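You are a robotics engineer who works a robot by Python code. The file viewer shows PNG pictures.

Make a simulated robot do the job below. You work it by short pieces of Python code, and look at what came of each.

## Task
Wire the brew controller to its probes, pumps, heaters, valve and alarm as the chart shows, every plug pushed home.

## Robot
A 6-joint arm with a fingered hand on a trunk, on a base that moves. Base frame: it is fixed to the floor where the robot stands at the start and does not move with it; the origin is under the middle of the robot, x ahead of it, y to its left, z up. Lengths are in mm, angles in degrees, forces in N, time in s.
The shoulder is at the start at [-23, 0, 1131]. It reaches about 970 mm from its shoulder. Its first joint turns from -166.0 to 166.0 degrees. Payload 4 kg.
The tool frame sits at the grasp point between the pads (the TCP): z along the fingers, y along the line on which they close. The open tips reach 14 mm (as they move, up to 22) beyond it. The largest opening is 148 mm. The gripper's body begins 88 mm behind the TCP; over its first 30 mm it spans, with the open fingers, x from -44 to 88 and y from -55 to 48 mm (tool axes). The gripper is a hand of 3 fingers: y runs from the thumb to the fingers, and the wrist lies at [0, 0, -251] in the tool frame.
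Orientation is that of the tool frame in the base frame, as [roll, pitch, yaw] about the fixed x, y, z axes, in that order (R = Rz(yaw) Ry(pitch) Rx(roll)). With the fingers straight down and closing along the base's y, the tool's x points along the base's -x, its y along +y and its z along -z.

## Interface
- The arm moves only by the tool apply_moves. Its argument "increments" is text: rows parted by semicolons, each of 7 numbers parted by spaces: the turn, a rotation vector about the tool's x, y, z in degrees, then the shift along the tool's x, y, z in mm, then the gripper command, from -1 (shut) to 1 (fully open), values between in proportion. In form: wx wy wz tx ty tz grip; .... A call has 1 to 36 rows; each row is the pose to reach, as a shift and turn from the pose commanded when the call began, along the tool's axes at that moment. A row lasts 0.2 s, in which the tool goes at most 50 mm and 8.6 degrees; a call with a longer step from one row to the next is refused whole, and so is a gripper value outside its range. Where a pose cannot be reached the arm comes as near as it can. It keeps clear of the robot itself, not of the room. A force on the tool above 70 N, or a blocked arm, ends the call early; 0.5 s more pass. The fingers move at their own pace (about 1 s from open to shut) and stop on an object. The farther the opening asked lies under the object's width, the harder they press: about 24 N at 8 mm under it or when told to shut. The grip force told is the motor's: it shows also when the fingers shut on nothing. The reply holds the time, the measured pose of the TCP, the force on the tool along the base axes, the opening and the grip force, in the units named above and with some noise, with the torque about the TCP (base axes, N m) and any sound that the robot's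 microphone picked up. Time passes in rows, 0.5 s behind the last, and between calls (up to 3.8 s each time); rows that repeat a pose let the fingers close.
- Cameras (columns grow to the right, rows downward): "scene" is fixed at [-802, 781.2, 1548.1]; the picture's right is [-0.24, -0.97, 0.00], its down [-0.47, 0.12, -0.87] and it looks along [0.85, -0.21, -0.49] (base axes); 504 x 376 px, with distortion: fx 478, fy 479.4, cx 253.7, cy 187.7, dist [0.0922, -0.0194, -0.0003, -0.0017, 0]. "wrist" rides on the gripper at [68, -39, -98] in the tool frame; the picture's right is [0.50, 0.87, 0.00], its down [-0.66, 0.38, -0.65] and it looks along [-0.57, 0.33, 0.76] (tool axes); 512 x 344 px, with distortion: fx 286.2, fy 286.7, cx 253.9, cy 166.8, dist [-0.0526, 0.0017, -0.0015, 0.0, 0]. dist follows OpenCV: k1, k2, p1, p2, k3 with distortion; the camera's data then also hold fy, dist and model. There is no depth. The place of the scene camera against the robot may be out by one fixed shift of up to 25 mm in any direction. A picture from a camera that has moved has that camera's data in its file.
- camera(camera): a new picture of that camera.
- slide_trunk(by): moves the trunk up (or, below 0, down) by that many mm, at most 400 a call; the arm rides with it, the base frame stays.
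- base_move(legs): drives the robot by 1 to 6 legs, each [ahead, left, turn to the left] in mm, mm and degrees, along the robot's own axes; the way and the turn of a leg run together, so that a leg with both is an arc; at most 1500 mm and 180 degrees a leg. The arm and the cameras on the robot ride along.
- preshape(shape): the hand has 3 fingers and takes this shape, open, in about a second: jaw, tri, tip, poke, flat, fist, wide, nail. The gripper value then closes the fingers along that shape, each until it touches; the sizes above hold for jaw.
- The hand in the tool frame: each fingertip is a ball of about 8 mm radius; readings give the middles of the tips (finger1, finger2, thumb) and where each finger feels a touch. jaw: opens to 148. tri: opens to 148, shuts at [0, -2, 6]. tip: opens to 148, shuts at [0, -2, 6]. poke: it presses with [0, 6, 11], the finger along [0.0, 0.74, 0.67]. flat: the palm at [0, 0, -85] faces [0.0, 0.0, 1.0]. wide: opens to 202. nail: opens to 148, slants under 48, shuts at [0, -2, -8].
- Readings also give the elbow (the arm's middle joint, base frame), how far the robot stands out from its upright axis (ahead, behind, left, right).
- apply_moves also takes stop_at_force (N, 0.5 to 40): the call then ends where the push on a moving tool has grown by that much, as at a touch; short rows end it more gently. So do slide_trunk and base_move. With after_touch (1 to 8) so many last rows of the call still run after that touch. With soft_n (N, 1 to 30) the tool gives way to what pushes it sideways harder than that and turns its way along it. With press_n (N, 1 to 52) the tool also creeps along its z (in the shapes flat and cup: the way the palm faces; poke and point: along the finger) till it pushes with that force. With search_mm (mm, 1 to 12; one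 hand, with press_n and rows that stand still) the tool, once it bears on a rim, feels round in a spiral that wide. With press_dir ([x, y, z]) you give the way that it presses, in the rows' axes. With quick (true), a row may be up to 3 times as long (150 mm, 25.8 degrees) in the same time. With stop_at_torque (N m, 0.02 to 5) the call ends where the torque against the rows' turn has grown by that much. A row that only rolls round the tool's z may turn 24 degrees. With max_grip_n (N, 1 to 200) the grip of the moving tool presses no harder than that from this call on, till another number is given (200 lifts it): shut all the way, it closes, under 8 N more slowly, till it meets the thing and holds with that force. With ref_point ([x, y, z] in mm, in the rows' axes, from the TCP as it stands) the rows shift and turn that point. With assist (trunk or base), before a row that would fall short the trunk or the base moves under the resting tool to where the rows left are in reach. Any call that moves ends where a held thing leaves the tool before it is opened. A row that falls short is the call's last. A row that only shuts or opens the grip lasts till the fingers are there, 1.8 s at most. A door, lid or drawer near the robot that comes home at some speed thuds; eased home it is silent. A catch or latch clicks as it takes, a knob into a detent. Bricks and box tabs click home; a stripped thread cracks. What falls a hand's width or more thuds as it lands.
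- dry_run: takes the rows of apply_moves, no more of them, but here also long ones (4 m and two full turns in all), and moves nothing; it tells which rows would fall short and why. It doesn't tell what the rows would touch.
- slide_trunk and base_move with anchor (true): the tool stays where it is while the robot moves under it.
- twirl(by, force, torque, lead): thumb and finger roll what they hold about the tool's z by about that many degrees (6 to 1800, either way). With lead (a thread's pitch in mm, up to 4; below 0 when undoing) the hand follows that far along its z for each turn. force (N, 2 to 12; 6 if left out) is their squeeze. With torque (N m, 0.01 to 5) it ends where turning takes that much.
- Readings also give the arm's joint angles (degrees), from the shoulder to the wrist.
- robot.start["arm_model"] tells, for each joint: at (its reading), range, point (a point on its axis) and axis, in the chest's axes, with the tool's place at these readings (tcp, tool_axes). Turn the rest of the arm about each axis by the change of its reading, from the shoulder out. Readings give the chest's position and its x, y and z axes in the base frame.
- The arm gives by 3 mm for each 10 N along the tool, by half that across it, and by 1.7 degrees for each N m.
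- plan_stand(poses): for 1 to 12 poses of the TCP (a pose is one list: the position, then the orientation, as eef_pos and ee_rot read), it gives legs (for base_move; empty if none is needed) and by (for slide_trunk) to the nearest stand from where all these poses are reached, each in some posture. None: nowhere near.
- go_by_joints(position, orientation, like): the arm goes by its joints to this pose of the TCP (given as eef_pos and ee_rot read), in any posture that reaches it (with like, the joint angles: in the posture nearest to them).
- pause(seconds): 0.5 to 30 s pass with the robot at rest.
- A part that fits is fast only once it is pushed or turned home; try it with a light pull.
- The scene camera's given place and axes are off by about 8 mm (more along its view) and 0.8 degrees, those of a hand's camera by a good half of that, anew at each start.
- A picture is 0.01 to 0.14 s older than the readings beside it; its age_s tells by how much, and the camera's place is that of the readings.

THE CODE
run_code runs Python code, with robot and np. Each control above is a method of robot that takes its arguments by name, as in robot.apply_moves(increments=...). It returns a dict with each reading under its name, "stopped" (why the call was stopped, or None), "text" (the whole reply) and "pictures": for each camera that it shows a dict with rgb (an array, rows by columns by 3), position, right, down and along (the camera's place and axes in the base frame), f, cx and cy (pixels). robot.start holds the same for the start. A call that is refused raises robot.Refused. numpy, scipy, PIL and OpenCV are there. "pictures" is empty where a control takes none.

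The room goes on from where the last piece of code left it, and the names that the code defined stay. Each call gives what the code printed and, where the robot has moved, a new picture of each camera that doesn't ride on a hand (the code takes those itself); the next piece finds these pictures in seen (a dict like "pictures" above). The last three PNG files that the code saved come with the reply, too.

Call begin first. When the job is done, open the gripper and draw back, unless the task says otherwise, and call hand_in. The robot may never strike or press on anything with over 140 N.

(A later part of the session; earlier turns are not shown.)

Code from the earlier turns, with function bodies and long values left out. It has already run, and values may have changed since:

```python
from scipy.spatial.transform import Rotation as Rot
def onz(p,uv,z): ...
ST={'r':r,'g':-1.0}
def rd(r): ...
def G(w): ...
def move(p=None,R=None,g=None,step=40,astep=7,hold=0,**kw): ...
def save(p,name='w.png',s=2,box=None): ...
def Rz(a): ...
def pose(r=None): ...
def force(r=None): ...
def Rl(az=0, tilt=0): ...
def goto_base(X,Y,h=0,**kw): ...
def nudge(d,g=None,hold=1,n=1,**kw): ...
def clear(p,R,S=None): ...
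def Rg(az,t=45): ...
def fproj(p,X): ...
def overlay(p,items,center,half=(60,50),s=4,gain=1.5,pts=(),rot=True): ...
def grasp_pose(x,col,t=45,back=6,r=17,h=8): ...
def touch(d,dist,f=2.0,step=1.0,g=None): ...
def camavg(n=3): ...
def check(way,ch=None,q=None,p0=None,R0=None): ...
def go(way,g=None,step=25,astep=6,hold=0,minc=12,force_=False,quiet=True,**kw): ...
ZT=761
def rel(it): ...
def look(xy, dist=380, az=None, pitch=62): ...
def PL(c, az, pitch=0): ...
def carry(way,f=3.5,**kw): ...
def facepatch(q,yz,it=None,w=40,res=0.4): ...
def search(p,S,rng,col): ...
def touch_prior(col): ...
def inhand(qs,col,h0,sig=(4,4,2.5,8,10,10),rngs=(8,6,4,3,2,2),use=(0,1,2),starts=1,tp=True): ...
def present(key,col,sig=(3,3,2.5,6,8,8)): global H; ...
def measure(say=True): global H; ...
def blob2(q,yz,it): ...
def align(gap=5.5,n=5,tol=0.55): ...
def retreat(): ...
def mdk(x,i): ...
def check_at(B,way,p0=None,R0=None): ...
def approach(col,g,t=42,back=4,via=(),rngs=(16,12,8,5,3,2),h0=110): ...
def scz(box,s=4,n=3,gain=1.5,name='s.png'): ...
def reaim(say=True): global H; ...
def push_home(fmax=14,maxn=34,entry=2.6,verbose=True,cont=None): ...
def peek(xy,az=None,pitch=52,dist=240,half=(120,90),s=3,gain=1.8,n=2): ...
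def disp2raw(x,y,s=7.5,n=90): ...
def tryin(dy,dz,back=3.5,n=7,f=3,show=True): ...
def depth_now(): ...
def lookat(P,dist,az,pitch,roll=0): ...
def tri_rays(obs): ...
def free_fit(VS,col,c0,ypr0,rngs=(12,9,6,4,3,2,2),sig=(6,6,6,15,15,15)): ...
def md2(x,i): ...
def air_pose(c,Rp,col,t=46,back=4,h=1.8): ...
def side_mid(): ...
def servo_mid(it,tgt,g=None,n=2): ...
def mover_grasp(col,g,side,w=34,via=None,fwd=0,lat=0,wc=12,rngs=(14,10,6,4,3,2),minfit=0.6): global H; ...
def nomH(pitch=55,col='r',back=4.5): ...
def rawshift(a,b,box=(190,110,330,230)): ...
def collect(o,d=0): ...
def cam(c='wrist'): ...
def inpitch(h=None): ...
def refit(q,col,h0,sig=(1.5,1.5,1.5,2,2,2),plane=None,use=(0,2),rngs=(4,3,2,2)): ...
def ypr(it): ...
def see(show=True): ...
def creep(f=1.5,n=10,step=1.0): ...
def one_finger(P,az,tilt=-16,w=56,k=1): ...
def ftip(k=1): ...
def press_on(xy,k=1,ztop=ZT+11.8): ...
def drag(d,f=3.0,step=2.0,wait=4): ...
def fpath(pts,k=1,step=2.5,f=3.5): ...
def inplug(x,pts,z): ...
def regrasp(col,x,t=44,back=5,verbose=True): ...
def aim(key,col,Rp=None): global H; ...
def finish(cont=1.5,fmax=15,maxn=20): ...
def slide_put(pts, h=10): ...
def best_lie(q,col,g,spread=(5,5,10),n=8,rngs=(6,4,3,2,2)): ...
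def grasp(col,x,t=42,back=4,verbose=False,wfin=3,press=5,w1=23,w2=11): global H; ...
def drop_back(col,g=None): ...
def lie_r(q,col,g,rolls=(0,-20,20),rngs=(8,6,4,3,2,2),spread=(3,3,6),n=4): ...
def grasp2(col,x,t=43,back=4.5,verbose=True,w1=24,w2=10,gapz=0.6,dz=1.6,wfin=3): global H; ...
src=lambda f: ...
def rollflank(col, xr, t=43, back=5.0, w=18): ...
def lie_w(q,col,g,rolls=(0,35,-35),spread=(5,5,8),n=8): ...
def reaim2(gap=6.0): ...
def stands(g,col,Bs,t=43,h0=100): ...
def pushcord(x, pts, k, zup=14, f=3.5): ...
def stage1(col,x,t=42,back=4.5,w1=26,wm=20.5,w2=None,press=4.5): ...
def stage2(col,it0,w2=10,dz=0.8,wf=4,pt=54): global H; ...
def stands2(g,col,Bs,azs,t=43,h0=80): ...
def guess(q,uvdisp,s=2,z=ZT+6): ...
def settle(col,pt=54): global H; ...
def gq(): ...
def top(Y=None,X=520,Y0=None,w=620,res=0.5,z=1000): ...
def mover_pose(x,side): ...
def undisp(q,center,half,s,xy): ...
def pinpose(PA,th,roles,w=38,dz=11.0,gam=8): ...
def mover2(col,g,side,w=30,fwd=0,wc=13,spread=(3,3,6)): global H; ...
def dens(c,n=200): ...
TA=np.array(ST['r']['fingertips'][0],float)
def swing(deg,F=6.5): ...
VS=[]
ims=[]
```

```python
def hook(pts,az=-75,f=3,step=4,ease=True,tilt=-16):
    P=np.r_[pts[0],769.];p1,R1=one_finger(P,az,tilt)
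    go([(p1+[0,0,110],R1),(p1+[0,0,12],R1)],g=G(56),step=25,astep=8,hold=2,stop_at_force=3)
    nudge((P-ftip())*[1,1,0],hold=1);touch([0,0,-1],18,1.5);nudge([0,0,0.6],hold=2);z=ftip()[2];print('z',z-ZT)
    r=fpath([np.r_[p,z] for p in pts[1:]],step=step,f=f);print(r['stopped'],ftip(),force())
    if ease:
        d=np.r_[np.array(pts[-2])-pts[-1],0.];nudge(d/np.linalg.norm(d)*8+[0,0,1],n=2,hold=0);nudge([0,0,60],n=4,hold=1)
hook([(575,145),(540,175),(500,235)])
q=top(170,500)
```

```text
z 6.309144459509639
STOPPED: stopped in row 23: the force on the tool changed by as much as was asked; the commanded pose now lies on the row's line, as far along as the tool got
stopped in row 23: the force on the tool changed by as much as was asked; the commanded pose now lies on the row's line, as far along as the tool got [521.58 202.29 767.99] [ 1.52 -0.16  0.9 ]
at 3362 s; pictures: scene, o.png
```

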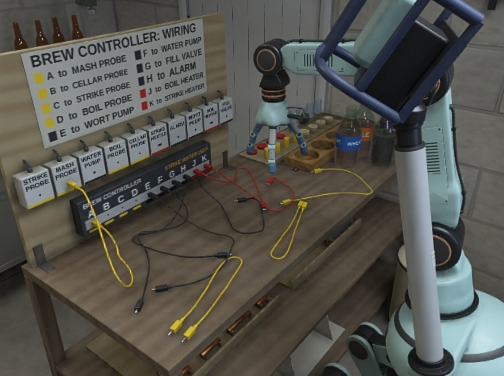

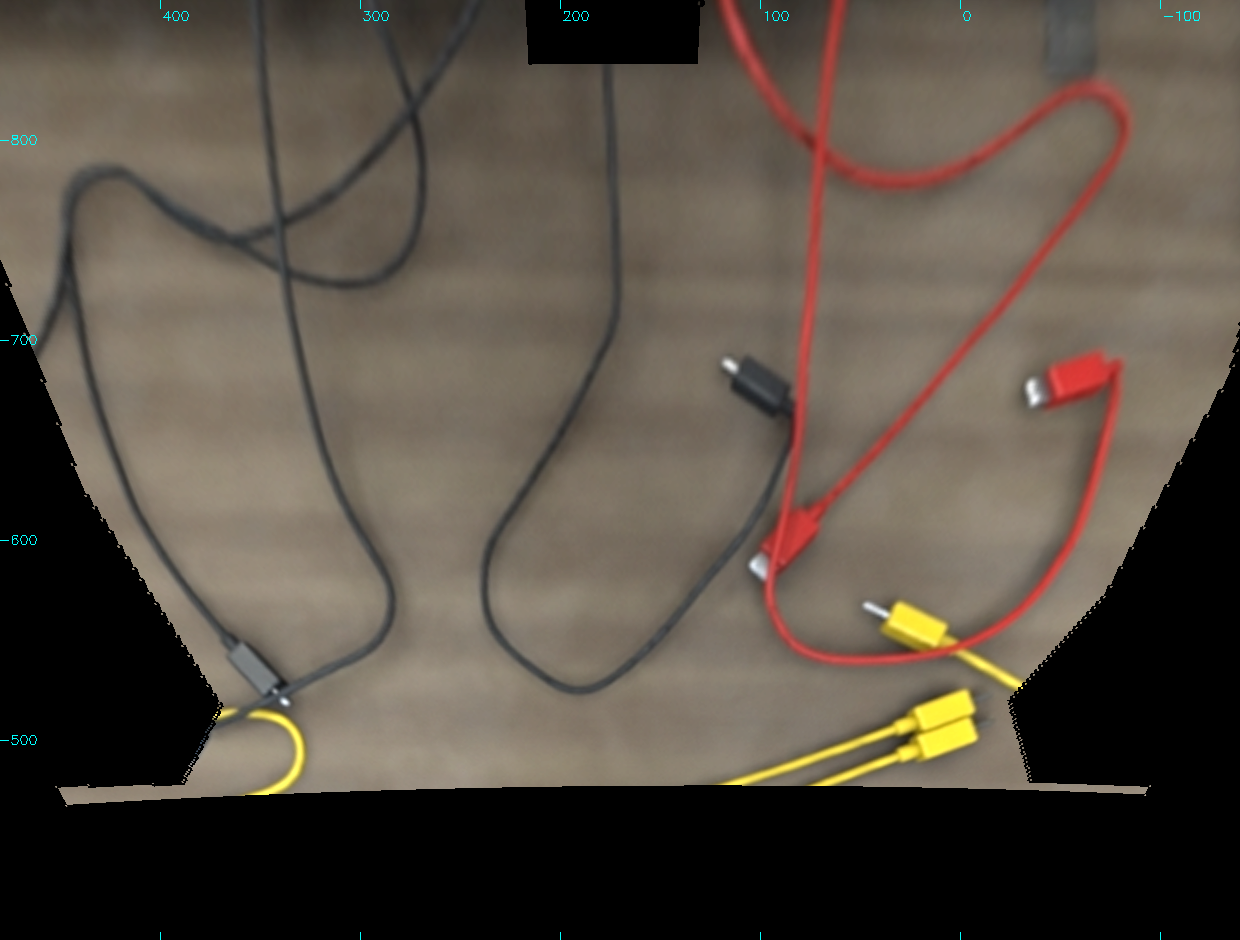

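```python
def hook(pts,az=-75,f=3.5,step=4,ease=True,tilt=-16,lift=1.2):
    P=np.r_[pts[0],769.];p1,R1=one_finger(P,az,tilt)
    go([(p1+[0,0,110],R1),(p1+[0,0,12],R1)],g=G(56),step=25,astep=8,hold=2,stop_at_force=3)
    nudge((P-ftip())*[1,1,0],hold=1);touch([0,0,-1],18,1.5);nudge([0,0,lift],hold=2);z=ftip()[2];print('z',z-ZT,force())
    r=fpath([np.r_[p,z] for p in pts[1:]],step=step,f=f);print(r['stopped'],ftip(),force())
    if ease:
        d=np.r_[np.array(pts[-2])-pts[-1],0.];nudge(d/np.linalg.norm(d)*8+[0,0,1],n=2,hold=0);nudge([0,0,60],n=4,hold=1)
hook([(548,190),(520,205),(484,252)])
q=top(170,490)
```

```text
z 8.76064761530813 [-0.39  0.49  0.69]
STOPPED: stopped in row 21: the force on the tool changed by as much as was asked; the commanded pose now lies on the row's line, as far along as the tool got
stopped in row 21: the force on the tool changed by as much as was asked; the commanded pose now lies on the row's line, as far along as the tool got [498.85 240.51 769.65] [ 1.53 -0.8   0.  ]
at 3386 s; pictures: scene, o.png
```

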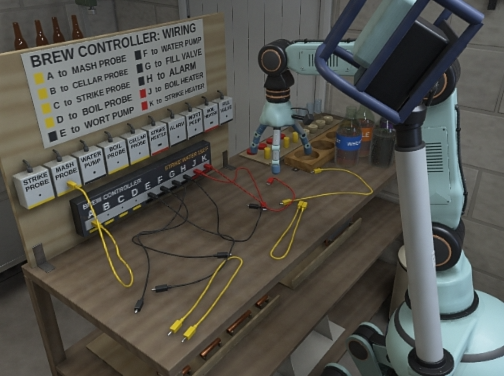

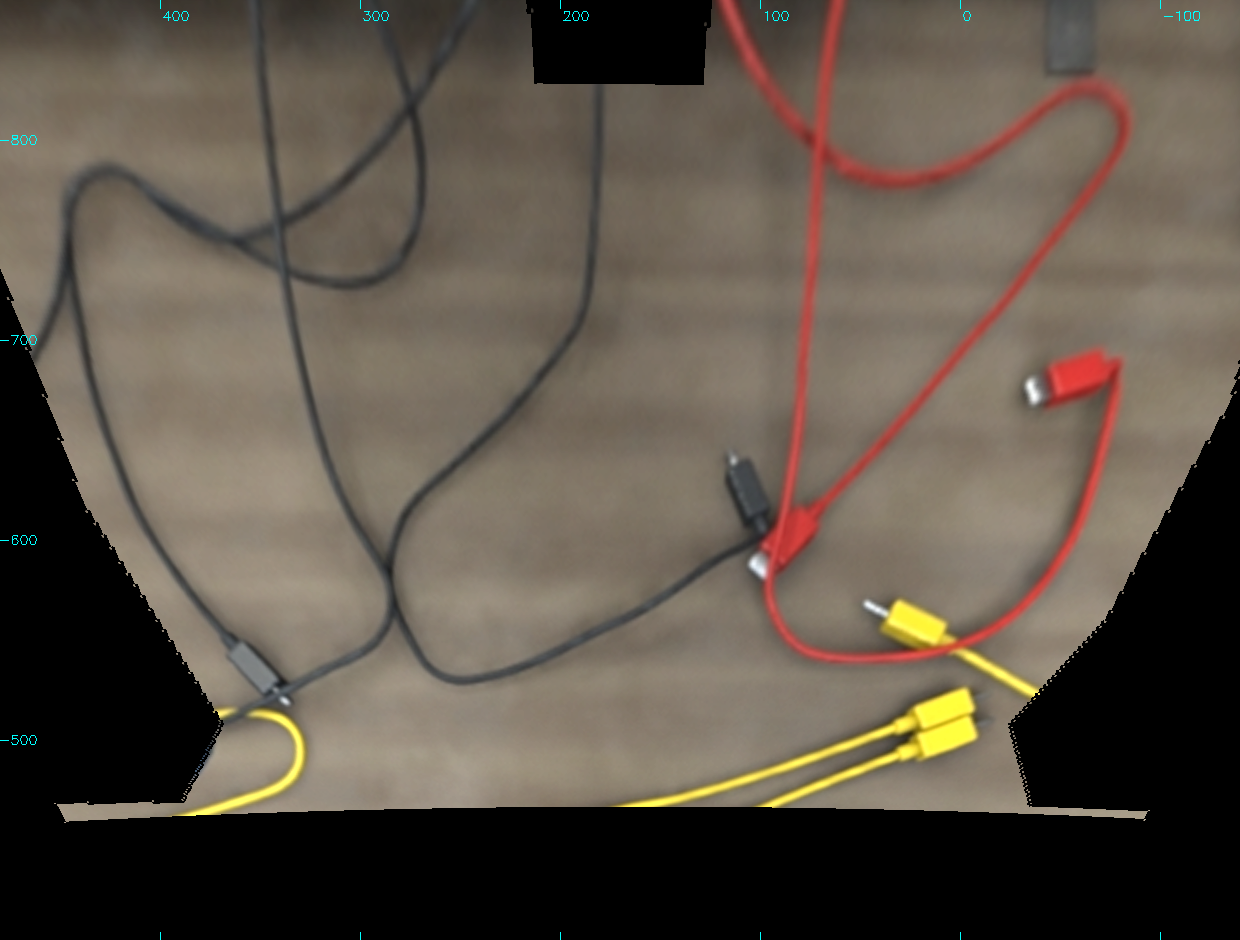

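```python
stands((683,-57,100),'r',[(104,99),(108,20),(108,-40)],h0=80)
p_,R_=grasp_pose((683,-57,100),'r',42,6,r=19,h=9);print(clear(p_,R_))
```

```text
(104, 99) {'panel': 105, 'table': 11, 'lim': -9, 'j6': 76, 'err': np.float64(8.6), 'q': array([ 30.,  56.,  30.,  41., 109., -66.])}
(108, 20) {'panel': 105, 'table': 11, 'lim': 9, 'j6': 73, 'err': np.float64(0.0), 'q': array([ 24.,  44.,  53.,  40.,  97., -69.])}
(108, -40) {'panel': 105, 'table': 11, 'lim': 16, 'j6': 71, 'err': np.float64(0.0), 'q': array([ 18.,  40.,  61.,  41.,  91., -68.])}
{'air': 186, 'amber': 290, 'stout': 398, 'pale': 169, 'wheat': 86, 'panel': 106, 'table': 9, 'reach': 713}
at 3386 s; pictures: none, as the robot has not moved
```

```python
go([((540,100,980),Rg(20,15))],g=G(70),step=35)
goto_base(106,-38)
x,a=approach('r',(683,-57,100),t=42,back=6,via=[((620,-30,930),Rg(60,25))],h0=80)
q=camavg(3);xr,info,itr=lie_w(q,'r',x,rolls=(0,25,-25),spread=(1,1,2),n=2)
save(np.vstack([a,np.pad(overlay(q,[itr],itr[1],(150,110),3,gain=1.6),((0,0),(0,a.shape[1]-900),(0,0)))]),s=1)
```

```text
base [101.79 -38.39   0.25]
far [679.47 -55.35 107.18] 0.84 0.03
near [679.54 -55.91 107.19] 0.89 0.05
lie [679.5 -56.  107.2  -0.8] 0.89 0.05 56
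at 3397 s; pictures: scene, w.png
```

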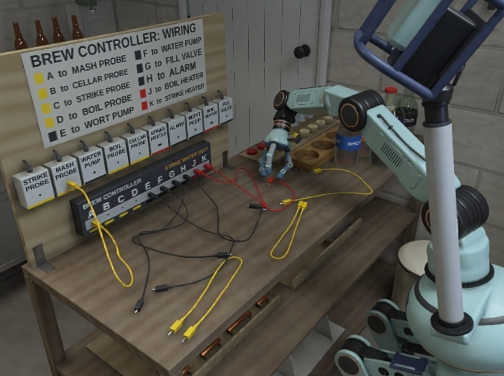

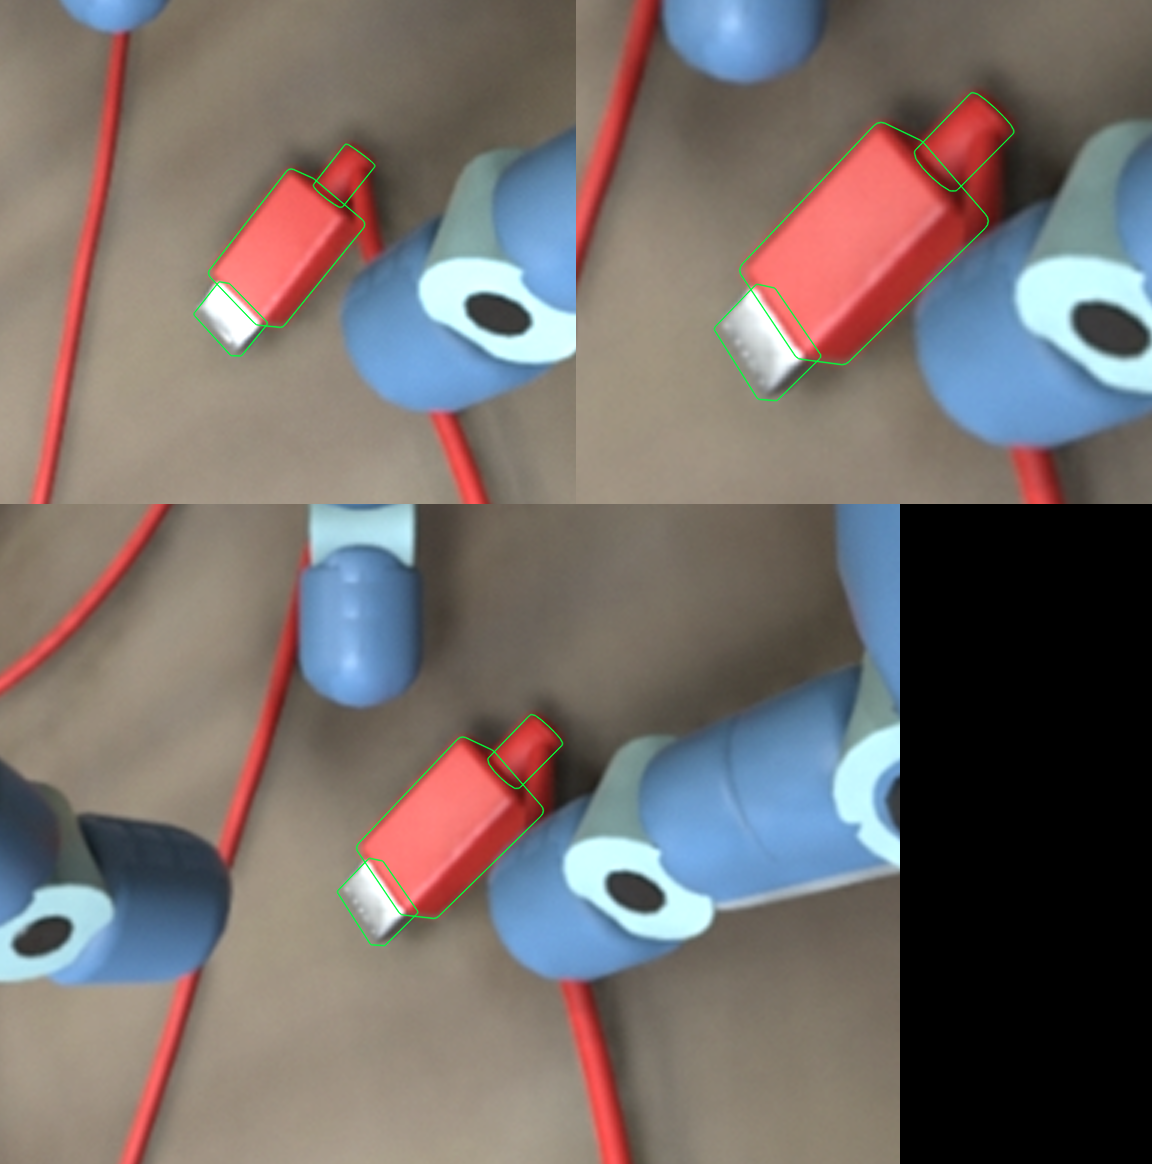

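```python
def cordpts(qa,qb,it,col='r',box=90):
    # triangulate the coloured cord near a plug: carve a grid of points with both pictures' masks
    m,c,Rp=it;out=[]
    def mask(q):
        a=q['rgb'].astype(float)
        if col=='r': return (a[...,0]>1.8*a[...,1])&(a[...,0]>60)
        if col=='y': return (a[...,1]>1.7*a[...,2])&(a[...,0]>90)
        return (a.max(2)<55)
    Ms=[mask(q) for q in (qa,qb)]
    for y in (14,20,28,36,45,55):
        X,Z=np.meshgrid(np.arange(-45,45,0.7),np.arange(-5,40,0.7));P=c+np.c_[X.ravel(),np.full(X.size,y),Z.ravel()]@Rp.T;ok=np.ones(len(P),bool)
        for q,M in zip((qa,qb),Ms):
            uv=np.round(fproj(q,P)).astype(int);ins=(uv[:,0]>=0)&(uv[:,0]<512)&(uv[:,1]>=0)&(uv[:,1]<344);v=np.zeros(len(P),bool);v[ins]=M[uv[ins,1],uv[ins,0]];ok&=v
        if ok.sum(): print('y',y,'x %.1f..%.1f z(above bench) %.1f..%.1f'%(X.ravel()[ok].min(),X.ravel()[ok].max(),Z.ravel()[ok].min()+5.9,Z.ravel()[ok].max()+5.9),ok.sum())
        else: print('y',y,'none')
p,R=pose();Rp=Rz(xr[2])
go([(p+Rp@[-35,0,22],R)],g=G(110),step=12,hold=4,stop_at_force=3);qa=camavg(2)
go([(p+Rp@[25,0,22],R)],step=12,hold=3,stop_at_force=3);qb=camavg(2)
cordpts(qa,qb,itr)
save(np.hstack([overlay(q_,[itr],itr[1],(110,110),3,gain=1.5) for q_ in (qa,qb)]),s=1)
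```

```text
Traceback (most recent call last):
  File "code342", line 19, in <module>
    cordpts(qa,qb,itr)
    ~~~~~~~^^^^^^^^^^^
  File "code342", line 13, in cordpts
    uv=np.round(fproj(q,P)).astype(int);ins=(uv[:,0]>=0)&(uv[:,0]<512)&(uv[:,1]>=0)&(uv[:,1]<344);v=np.zeros(len(P),bool);v[ins]=M[uv[ins,1],uv[ins,0]];ok&=v
       ~~~~~~~~^^^^^^^^^^^^
ValueError: setting an array element with a sequence. The requested array has an inhomogeneous shape after 2 dimensions. The detected shape was (2, 8385) + inhomogeneous part.
at 3403 s; pictures: scene
```

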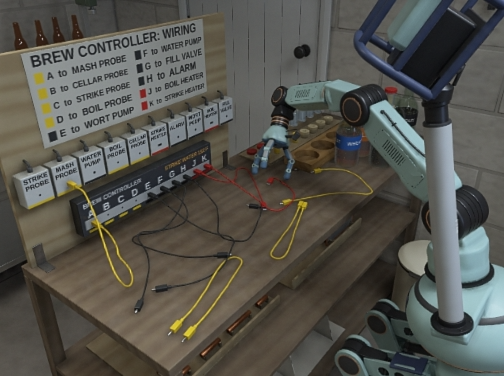

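```python
exec(src(cordpts).replace('fproj(q,P))','fproj(q,P)[0])'),globals())
cordpts(qa,qb,itr)
save(np.hstack([overlay(q_,[itr],itr[1],(110,110),3,gain=1.5) for q_ in (qa,qb)]),s=1)
```

```text
y 14 x -22.6..2.6 z(above bench) 4.4..45.7 1145
y 20 x -19.1..-5.8 z(above bench) 5.1..45.7 300
y 28 x -9.3..-1.6 z(above bench) 3.0..23.3 108
y 36 x -5.8..2.6 z(above bench) 1.6..24.0 101
y 45 none
y 55 none
at 3403 s; pictures: w.png
```

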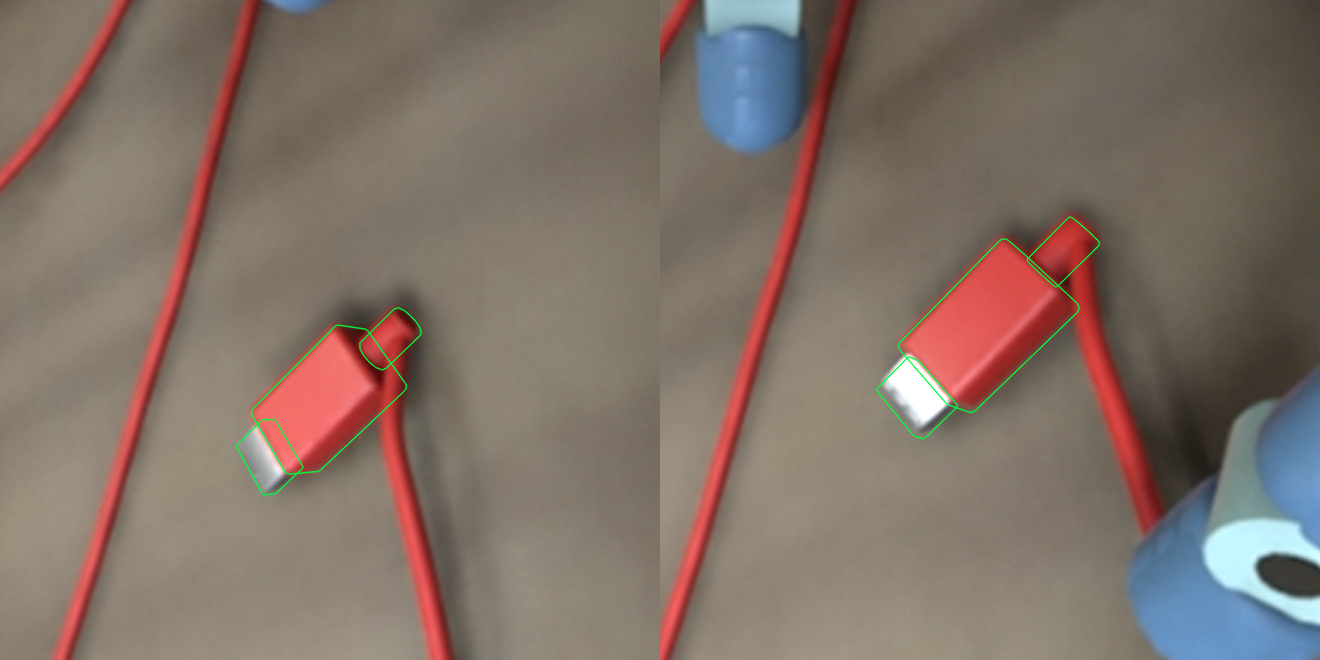

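```python
def arcpts(x,ctr,p0,angs,z):
    out=[]
    for a_ in angs: out.append(np.array(ctr)+(Rz(a_)[:2,:2]@(np.array(p0)-np.array(ctr))))
    return inplug(x,out,z)
def fpush(P,az,lift=1.5,f=3.5,tilt=-16,step=3,h=70):
    p1,R1=one_finger(np.r_[P[0][:2],769],az,tilt)
    go([(p1+[0,0,h],R1),(p1+[0,0,14],R1)],g=G(56),step=20,astep=8,hold=2,stop_at_force=3)
    nudge((P[0]-ftip())*[1,1,0],hold=1);touch([0,0,-1],20,1.5);nudge([0,0,lift],hold=2);z=ftip()[2];print('z',z-ZT,force())
    if z>ZT+13.5: raise RuntimeError('landed on something')
    r=fpath([np.r_[p[:2],z] for p in P[1:]],step=step,f=f);print(r['stopped'],ftip(),force())
P=inplug(xr,[(12,21)],769)+arcpts(xr,(-15,0),(11,15),range(0,-96,-12),769)
fpush(P,55);q=camavg(2);save(overlay(q,[],q['tcp'],(200,150),2,gain=1.6),s=1)
```

```text
z 9.37630629483533 [-0.34  0.01  0.29]
None [702.17 -46.11 770.25] [-0.43  0.59 -0.1 ]
at 3419 s; pictures: scene, w.png
```

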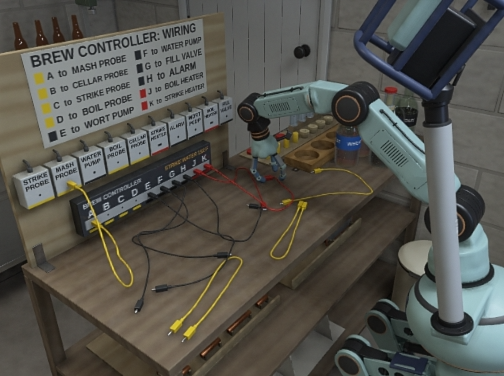

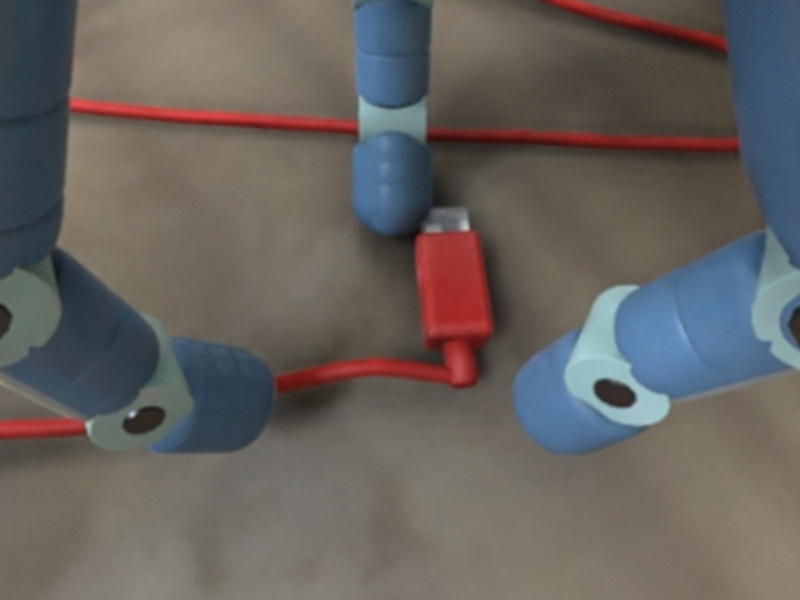

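```python
u=Rz(-40)[:,0];P0=ftip();r=fpath([P0+u*8+Rz(62)[:,0]*-2,P0+u*16+Rz(62)[:,0]*-6],step=3);q=camavg(2);a0=overlay(q,[],q['tcp'],(150,150),2,gain=1.6)
nudge(-u*5,n=2,hold=0);nudge([0,0,45],n=3,g=G(80),hold=3);q=camavg(2);save(np.hstack([a0,overlay(q,[],(695,-70,767),(150,150),2,gain=1.6)]),s=1)
```

```text
at 3423 s; pictures: scene, w.png
```

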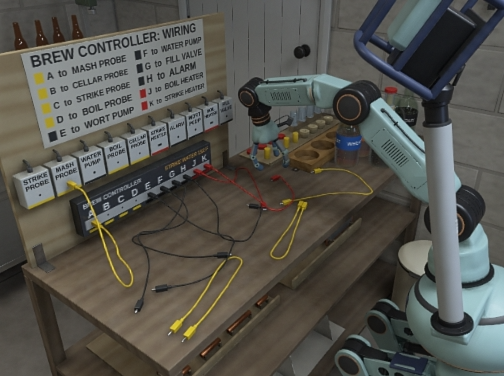

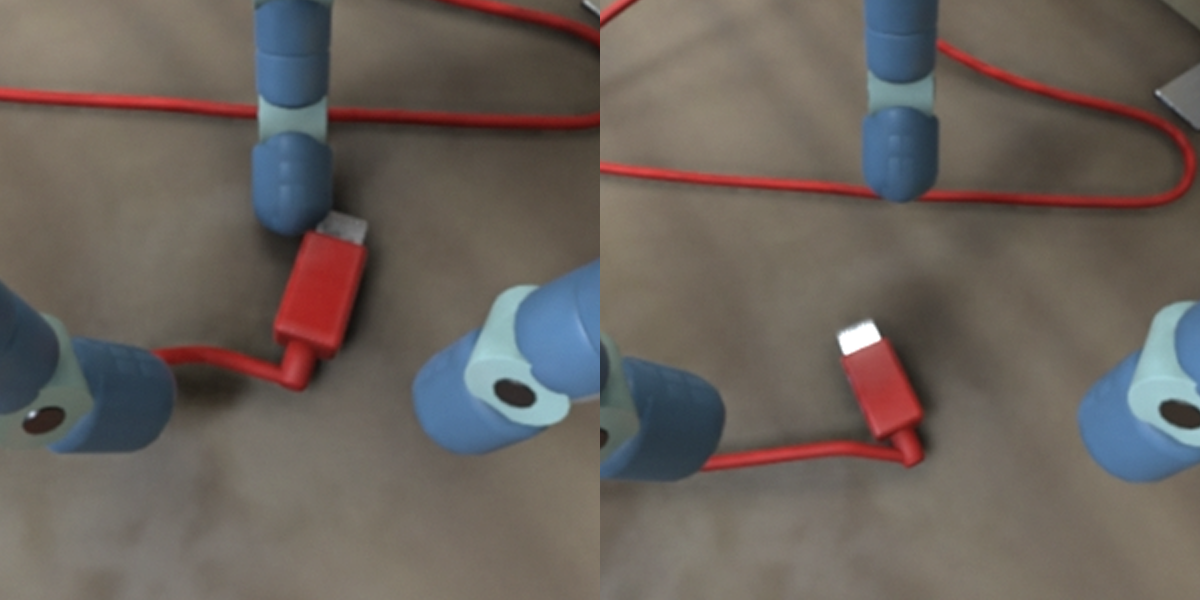

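```python
q=camavg(3);xr,info,itr=lie_w(q,'r',(692,-65,85),rolls=(0,),n=10);az=xr[2]
PA=np.r_[xr[:2]+(Rz(az)@[-2,0,0])[:2],ZT+19.8];kw=dict(dz=10.5,gam=6)
def prepath(p_,R_,y0,h=70):
    yaw=np.degrees(np.arctan2(*((R_@[-.866,.5,0])[[1,0]])));yaw=yaw if yaw<100 else yaw-360
    return yaw,[(p_+[0,0,h],Rl(y,0)) for y in np.linspace(y0,yaw,max(2,int(abs(yaw-y0)/40)+2))[1:]]
for roles in [(0,1,2),(1,2,0)]:
    p_,R_=pinpose(PA,az+20,roles,**kw);yaw,pre=prepath(p_,R_,55)
    print(roles,round(yaw),check(pre+[pinpose(PA,az+t,roles,**kw) for t in range(20,235,26)]))
save(overlay(q,[itr],itr[1],(100,100),3,gain=1.6),s=1)
```

```text
lie [692. -65.  85.  -0.] 0.0 nan 0
(0, 1, 2) -224 {'air': 226, 'amber': 349, 'stout': 460, 'pale': 236, 'wheat': 148, 'panel': 30, 'table': 26, 'lim': -5, 'j6': 42, 'err': np.float64(0.3), 'q': array([  8.,  40.,  48.,   6.,  91., -52.])}
(1, 2, 0) -105 {'air': 225, 'amber': 336, 'stout': 449, 'pale': 218, 'wheat': 121, 'panel': 26, 'table': 25, 'lim': 0, 'j6': 41, 'err': np.float64(0.3), 'q': array([   8.,   41.,   47.,    5.,   93., -171.])}
at 3423 s; pictures: w.png
```

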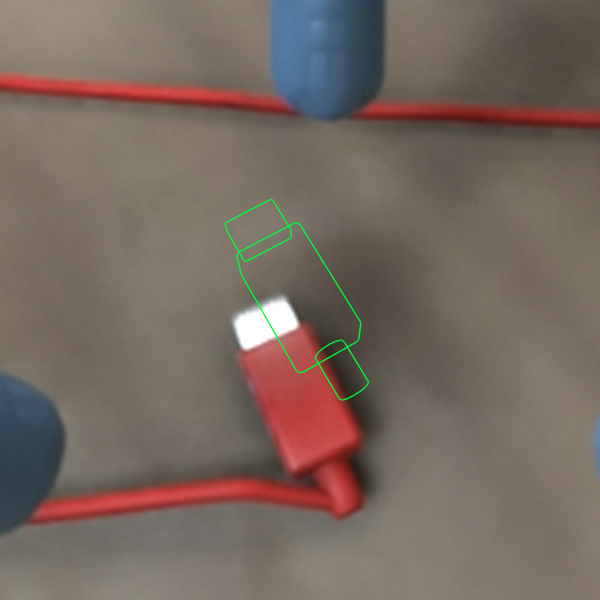

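```python
def gfrom(q,center,half,s,tip,boot):
    t=onz(q,undisp(q,center,half,s,tip),ZT+6);b=onz(q,undisp(q,center,half,s,boot),ZT+6);d=t-b
    return np.r_[((t+b)/2)[:2],np.degrees(np.arctan2(d[1],d[0]))]
g=gfrom(q,itr[1],(100,100),3,(258,305),(350,510));print(g)
xr,info,itr=lie_w(q,'r',g,rolls=(0,),n=6,spread=(2,2,4));az=xr[2];assert info['inl']>0.8
PA=np.r_[xr[:2]+(Rz(az)@[-2,0,0])[:2],ZT+19.8];roles=(0,1,2)
p_,R_=pinpose(PA,az+45,roles,**kw);yaw,pre=prepath(p_,R_,55)
print(yaw,check(pre+[pinpose(PA,az+t,roles,**kw) for t in range(45,235,26)]))
def pin(col,p_,R_,pre,PA,kA,F=6.5,g=None):
    global TA
    go([(pose()[0]+[0,0,20],pose()[1])]+pre+[(p_+[0,0,40],R_),(p_+[0,0,22],R_)],g=G(38),step=20,astep=8,hold=3,stop_at_force=3)
    q=camavg(2);x2,info,it=lie_w(q,col,g,rolls=(0,),n=3,spread=(1,1,2))
    if info['inl']>0.8: PA=PA+np.r_[x2[:2]-g[:2],0]
    nudge([0,0,-12],n=3,hold=1,stop_at_force=3)
    for i in range(2):
        m_=[]
        for j in range(3): rd(robot.pause(seconds=0.5));m_.append(ftip(kA))
        nudge((PA-np.mean(m_,0))*[1,1,0],hold=2)
    touch([0,0,-1],16,2.0)
    for i in range(5):
        f=force()[2]
        if f>F-1: break
        nudge([0,0,-min(1,(F-f)/3)],hold=2)
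    rel(it);TA=np.array(ST['r']['fingertips'][kA],float);q=camavg(2);return overlay(q,[it],q['tcp'],(150,130),2,gain=1.6)
save(pin('r',p_,R_,pre,PA,0,g=xr[:3]),s=1.2)
```

```text
[679.74 -84.21  79.6 ]
lie [679.7 -83.   79.5   1.2] 0.91 0.03 53
-204.5978248002306 {'air': 213, 'amber': 329, 'stout': 439, 'pale': 216, 'wheat': 129, 'panel': 48, 'table': 26, 'lim': 18, 'j6': 41, 'err': np.float64(0.3), 'q': array([ 10.,  37.,  55.,   7.,  87., -48.])}
Traceback (most recent call last):
  File "code347", line 25, in <module>
    save(pin('r',p_,R_,pre,PA,0,g=xr[:3]),s=1.2)
         ~~~^^^^^^^^^^^^^^^^^^^^^^^^^^^^^
  File "code347", line 11, in pin
    go([(pose()[0]+[0,0,20],pose()[1])]+pre+[(p_+[0,0,40],R_),(p_+[0,0,22],R_)],g=G(38),step=20,astep=8,hold=3,stop_at_force=3)
    ~~^^^^^^^^^^^^^^^^^^^^^^^^^^^^^^^^^^^^^^^^^^^^^^^^^^^^^^^^^^^^^^^^^^^^^^^^^^^^^^^^^^^^^^^^^^^^^^^^^^^^^^^^^^^^^^^^^^^^^^^^^
  File "code66", line 31, in go
    if (bad or not t.startswith('every row')) and not force_: raise RuntimeError(str((w,t)))
                                                              ^^^^^^^^^^^^^^^^^^^^^^^^^^^^^^
RuntimeError: ({'air': 282, 'amber': 398, 'stout': 511, 'pale': 282, 'wheat': 186, 'panel': 56, 'table': 48, 'lim': 19, 'j6': 49, 'err': np.float64(0.0), 'q': array([ -1.,  15.,  90., -11.,  50., 153.])}, 'would fall short: row 6, 7, 8, 9, 10 (row 6: joint 6 at its end (1 is at the shoulder); short by 1.0 mm and 111.0 degrees; another posture of the arm reaches the last pose; with assist the robot looks for a place from which the rows are in reach)')
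at 3423 s; pictures: scene
```

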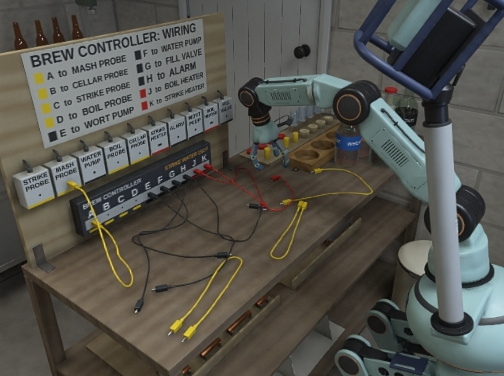

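```python
go([(pose()[0]+[0,0,20],pose()[1])]+pre[:3],g=G(38),step=20,astep=8)
save(pin('r',p_,R_,pre[3:],PA,0,g=xr[:3]),s=1.2)
```

```text
lie [681.2 -84.4  79.8   0.9] 0.87 0.04 41
  tips [array([-2.4, -0.6, 14.3]), array([30.3, 32.2,  4.2]), array([ 43.9, -12.1,  14.8])] touch [array([-2.7,  2.1,  5.5]), None, None] F [-1.04 -0.66  6.54] w 38.6 0.1
at 3446 s; pictures: scene, w.png
```

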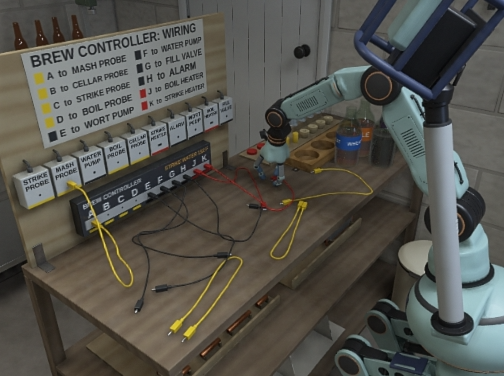

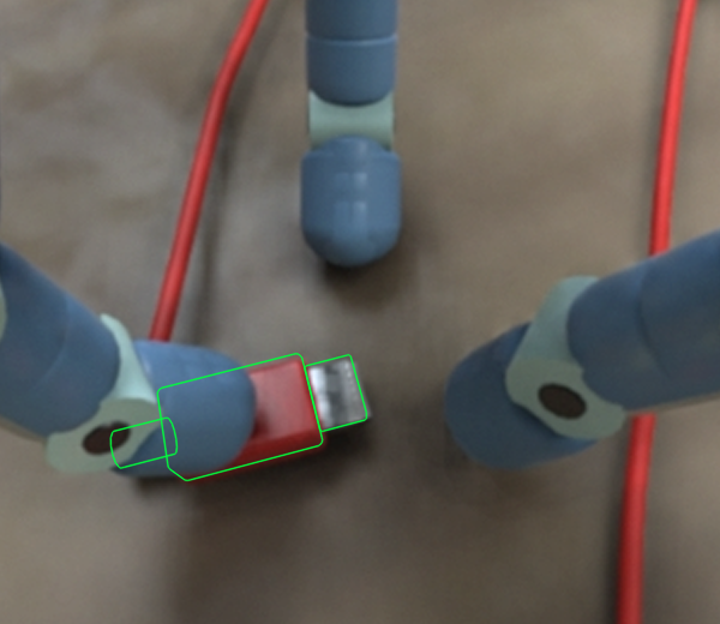

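```python
def tiltB(mm,kA=0,kB=1):
    p,R=pose();A=p+R@TA;d=ftip(kB)-A;d[2]=0;ax=np.cross([0,0,1],d/np.linalg.norm(d));R2=Rot.from_rotvec(ax*mm/46.).as_matrix()@R
    move(A-R2@TA,R2,step=4,astep=2,hold=2)
tiltB(1.5);print(ftip(0),ftip(1),force(),ST['r'].get('touch'))
def sweep(n,shots,F=6.5):
    ims=[]
    for i in range(n):
        swing(12,F);print(i,ftip(0).round(1),ftip(1).round(1),force().round(1),[v is not None for v in (ST['r'].get('touch') or [None]*3)])
        if i in shots: q=camavg(1);ims.append(overlay(q,[],q['tcp'],(140,130),2,gain=1.6))
    return np.hstack(ims)
save(sweep(9,(3,6,8)),s=1)
```

```text
[680.53 -86.78 781.17] [654.02 -49.87 769.49] [ 0.23 -0.24  5.81] [[21.8, 16.9, 14.3], None, None]
0 [679.9 -87.3 782.1] [647.  -57.2 769.8] [0.4 0.8 6.9] [True, False, False]
1 [679.7 -87.  781.8] [641.2 -64.5 769.5] [-0.5  1.1  6.2] [True, False, False]
2 [679.1 -86.7 782.6] [636.8 -72.6 770.3] [-0.8  0.4  5. ] [True, False, False]
3 [679.3 -87.2 782.3] [634.2 -81.8 770.2] [-1.5  1.2  6. ] [True, False, False]
4 [679.4 -87.1 782.3] [635.2 -91.1 769.9] [-1.   1.2  6.1] [True, False, False]
5 [678.4 -87.4 782.2] [636.2 -99.5 770.2] [-1.5 -0.9  6.4] [True, False, False]
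6 [679.3 -88.3 780.2] [ 638.8 -109.7  768.1] [-1.3  1.8  6.9] [True, False, False]
7 [680.5 -88.9 781.1] [ 645.1 -116.6  768.9] [-0.1 -0.5  5.9] [True, False, False]
8 [679.4 -89.3 782.9] [ 652.9 -125.6  769.7] [-0.9 -0.   5.8] [True, False, False]
at 3457 s; pictures: scene, w.png
```

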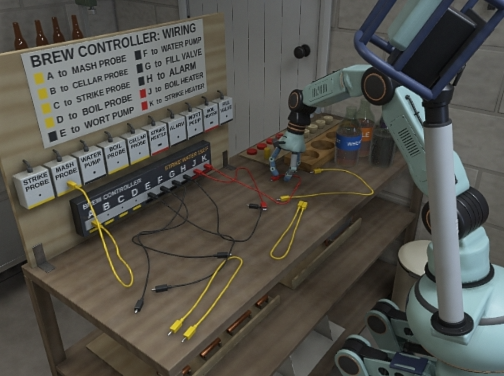

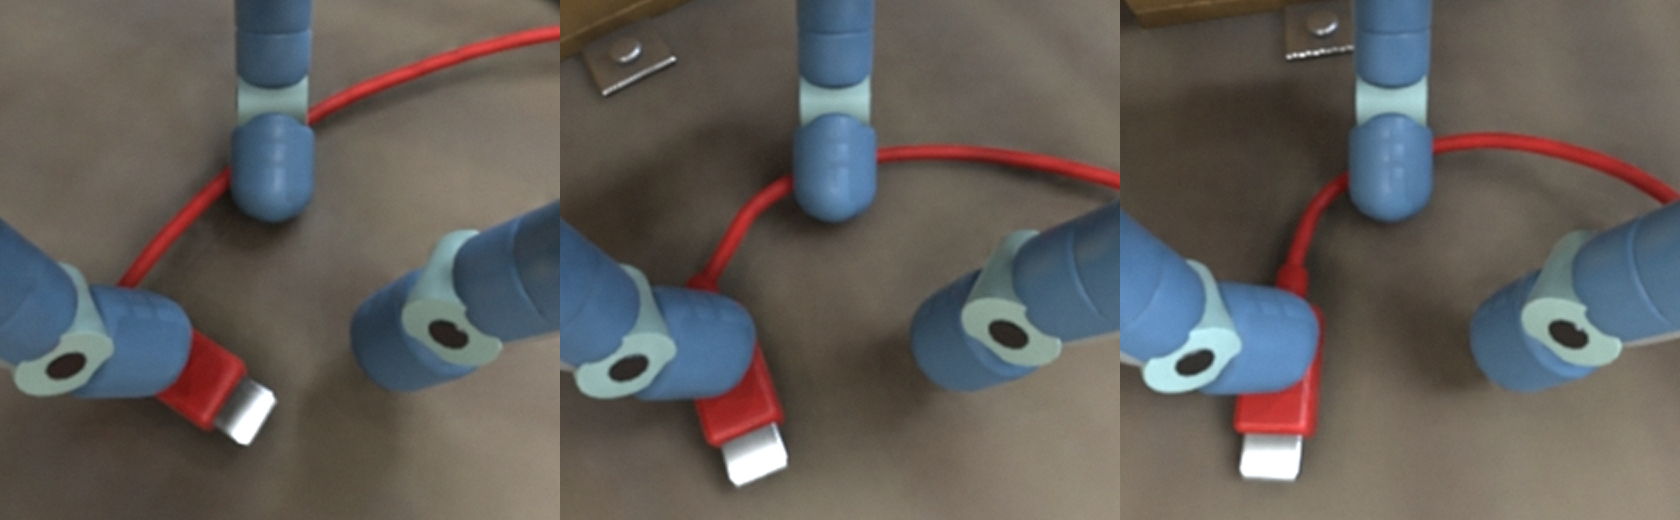

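```python
a=sweep(3,(2,))
nudge([0,0,22],n=4,hold=1);nudge([-10,0,40],n=2,g=G(100),hold=3);q=camavg(2)
save(np.hstack([a,overlay(q,[],(680,-85,767),(140,130),2,gain=1.6)]),s=1.2)
```

```text
0 [679.4 -88.4 780.6] [ 659.8 -129.5  768. ] [-1.6 -0.1  5.9] [True, False, False]
1 [681.3 -88.3 780.8] [ 670.2 -131.5  769.7] [-1.1 -0.4  7. ] [True, False, False]
2 [680.8 -88.9 781. ] [ 676.9 -133.2  770.1] [-1.1 -0.6  7.2] [True, False, False]
at 3463 s; pictures: scene, w.png
```

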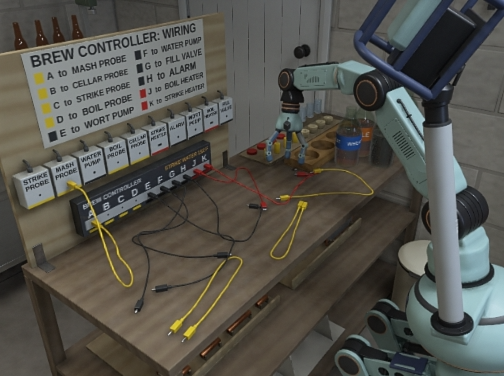

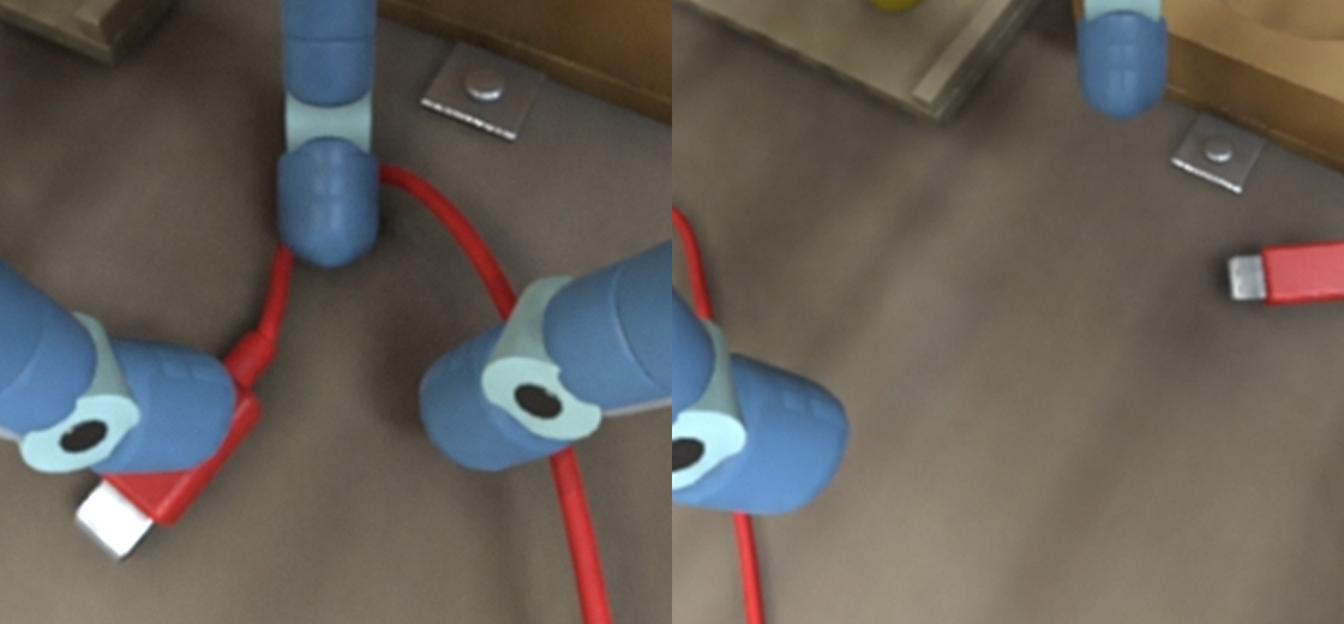

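```python
go([((600,-60,940),Rl(-30,0))],step=30,astep=8)
q=top(0,490,Y0=280)
```

```text
at 3466 s; pictures: scene, o.png
```

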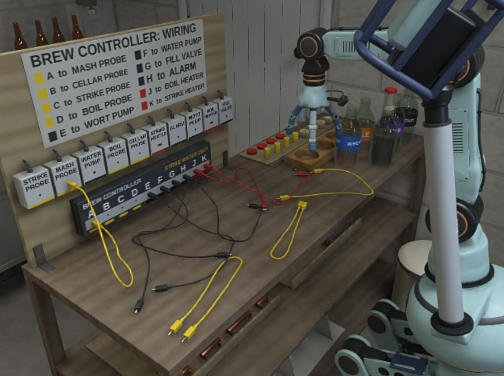

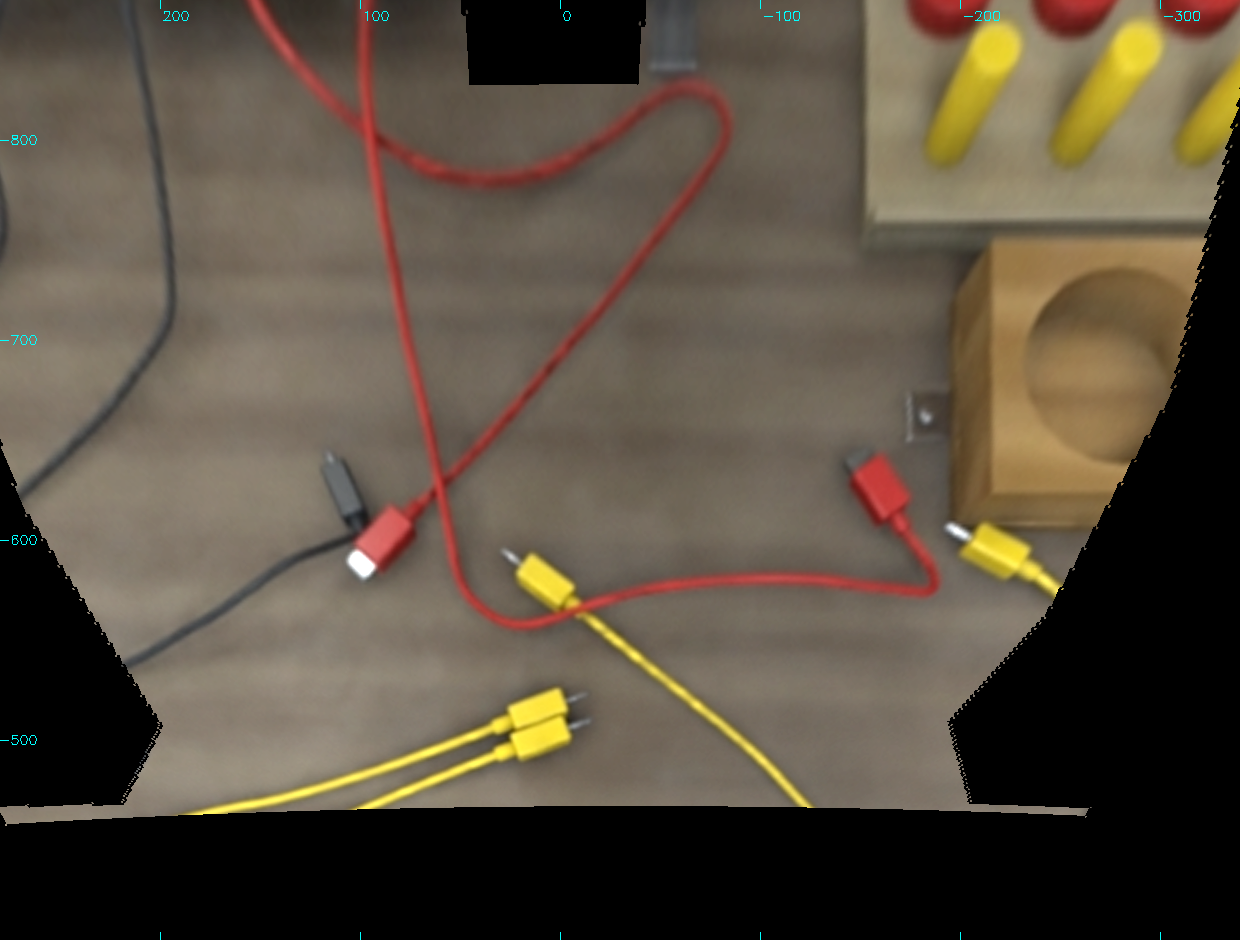

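```python
hook([(602,-122),(570,-122),(528,-115)],az=-60)
q=top(-30,480,Y0=250)
```

```text
z 8.836507154911715 [0.05 0.05 0.27]
None [ 525.44 -113.7   770.54] [-0.17  1.26 -0.9 ]
at 3492 s; pictures: scene, o.png
```

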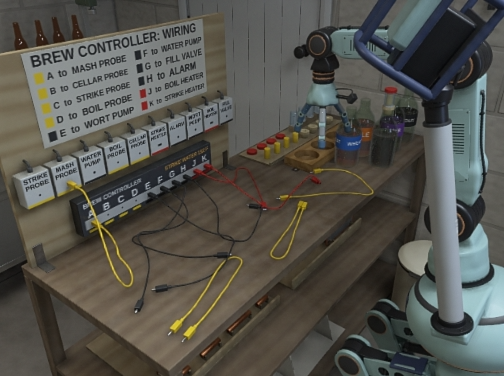

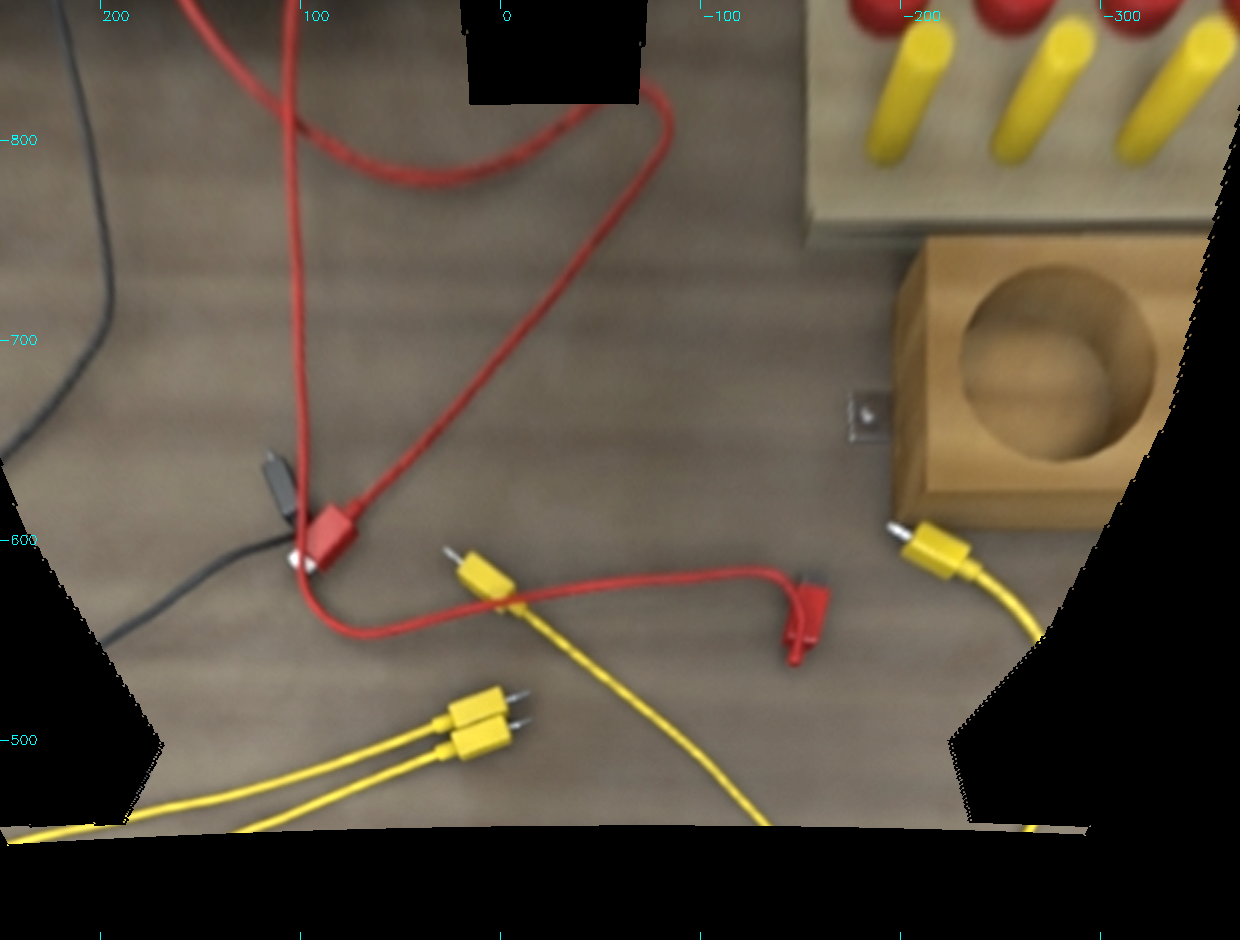

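```python
VS=[];ims=[];C0=(562,-150,775)
for az_,pit in ((-20,50),(-75,42)):
    p_,R_=look(C0[:2],230,az_,pit)
    try:
        go([(p_,R_)],g=1,step=25,astep=8,hold=3,stop_at_force=4,minc=25);q=camavg(3);VS.append(q);ims.append(overlay(q,[],C0,(100,100),3,gain=1.6))
    except Exception as e: print(e)
save(np.hstack(ims),s=1);scz((270,150,350,210),s=10,n=4,gain=1.6)
```

```text
at 3504 s; pictures: scene, w.png, s.png
```

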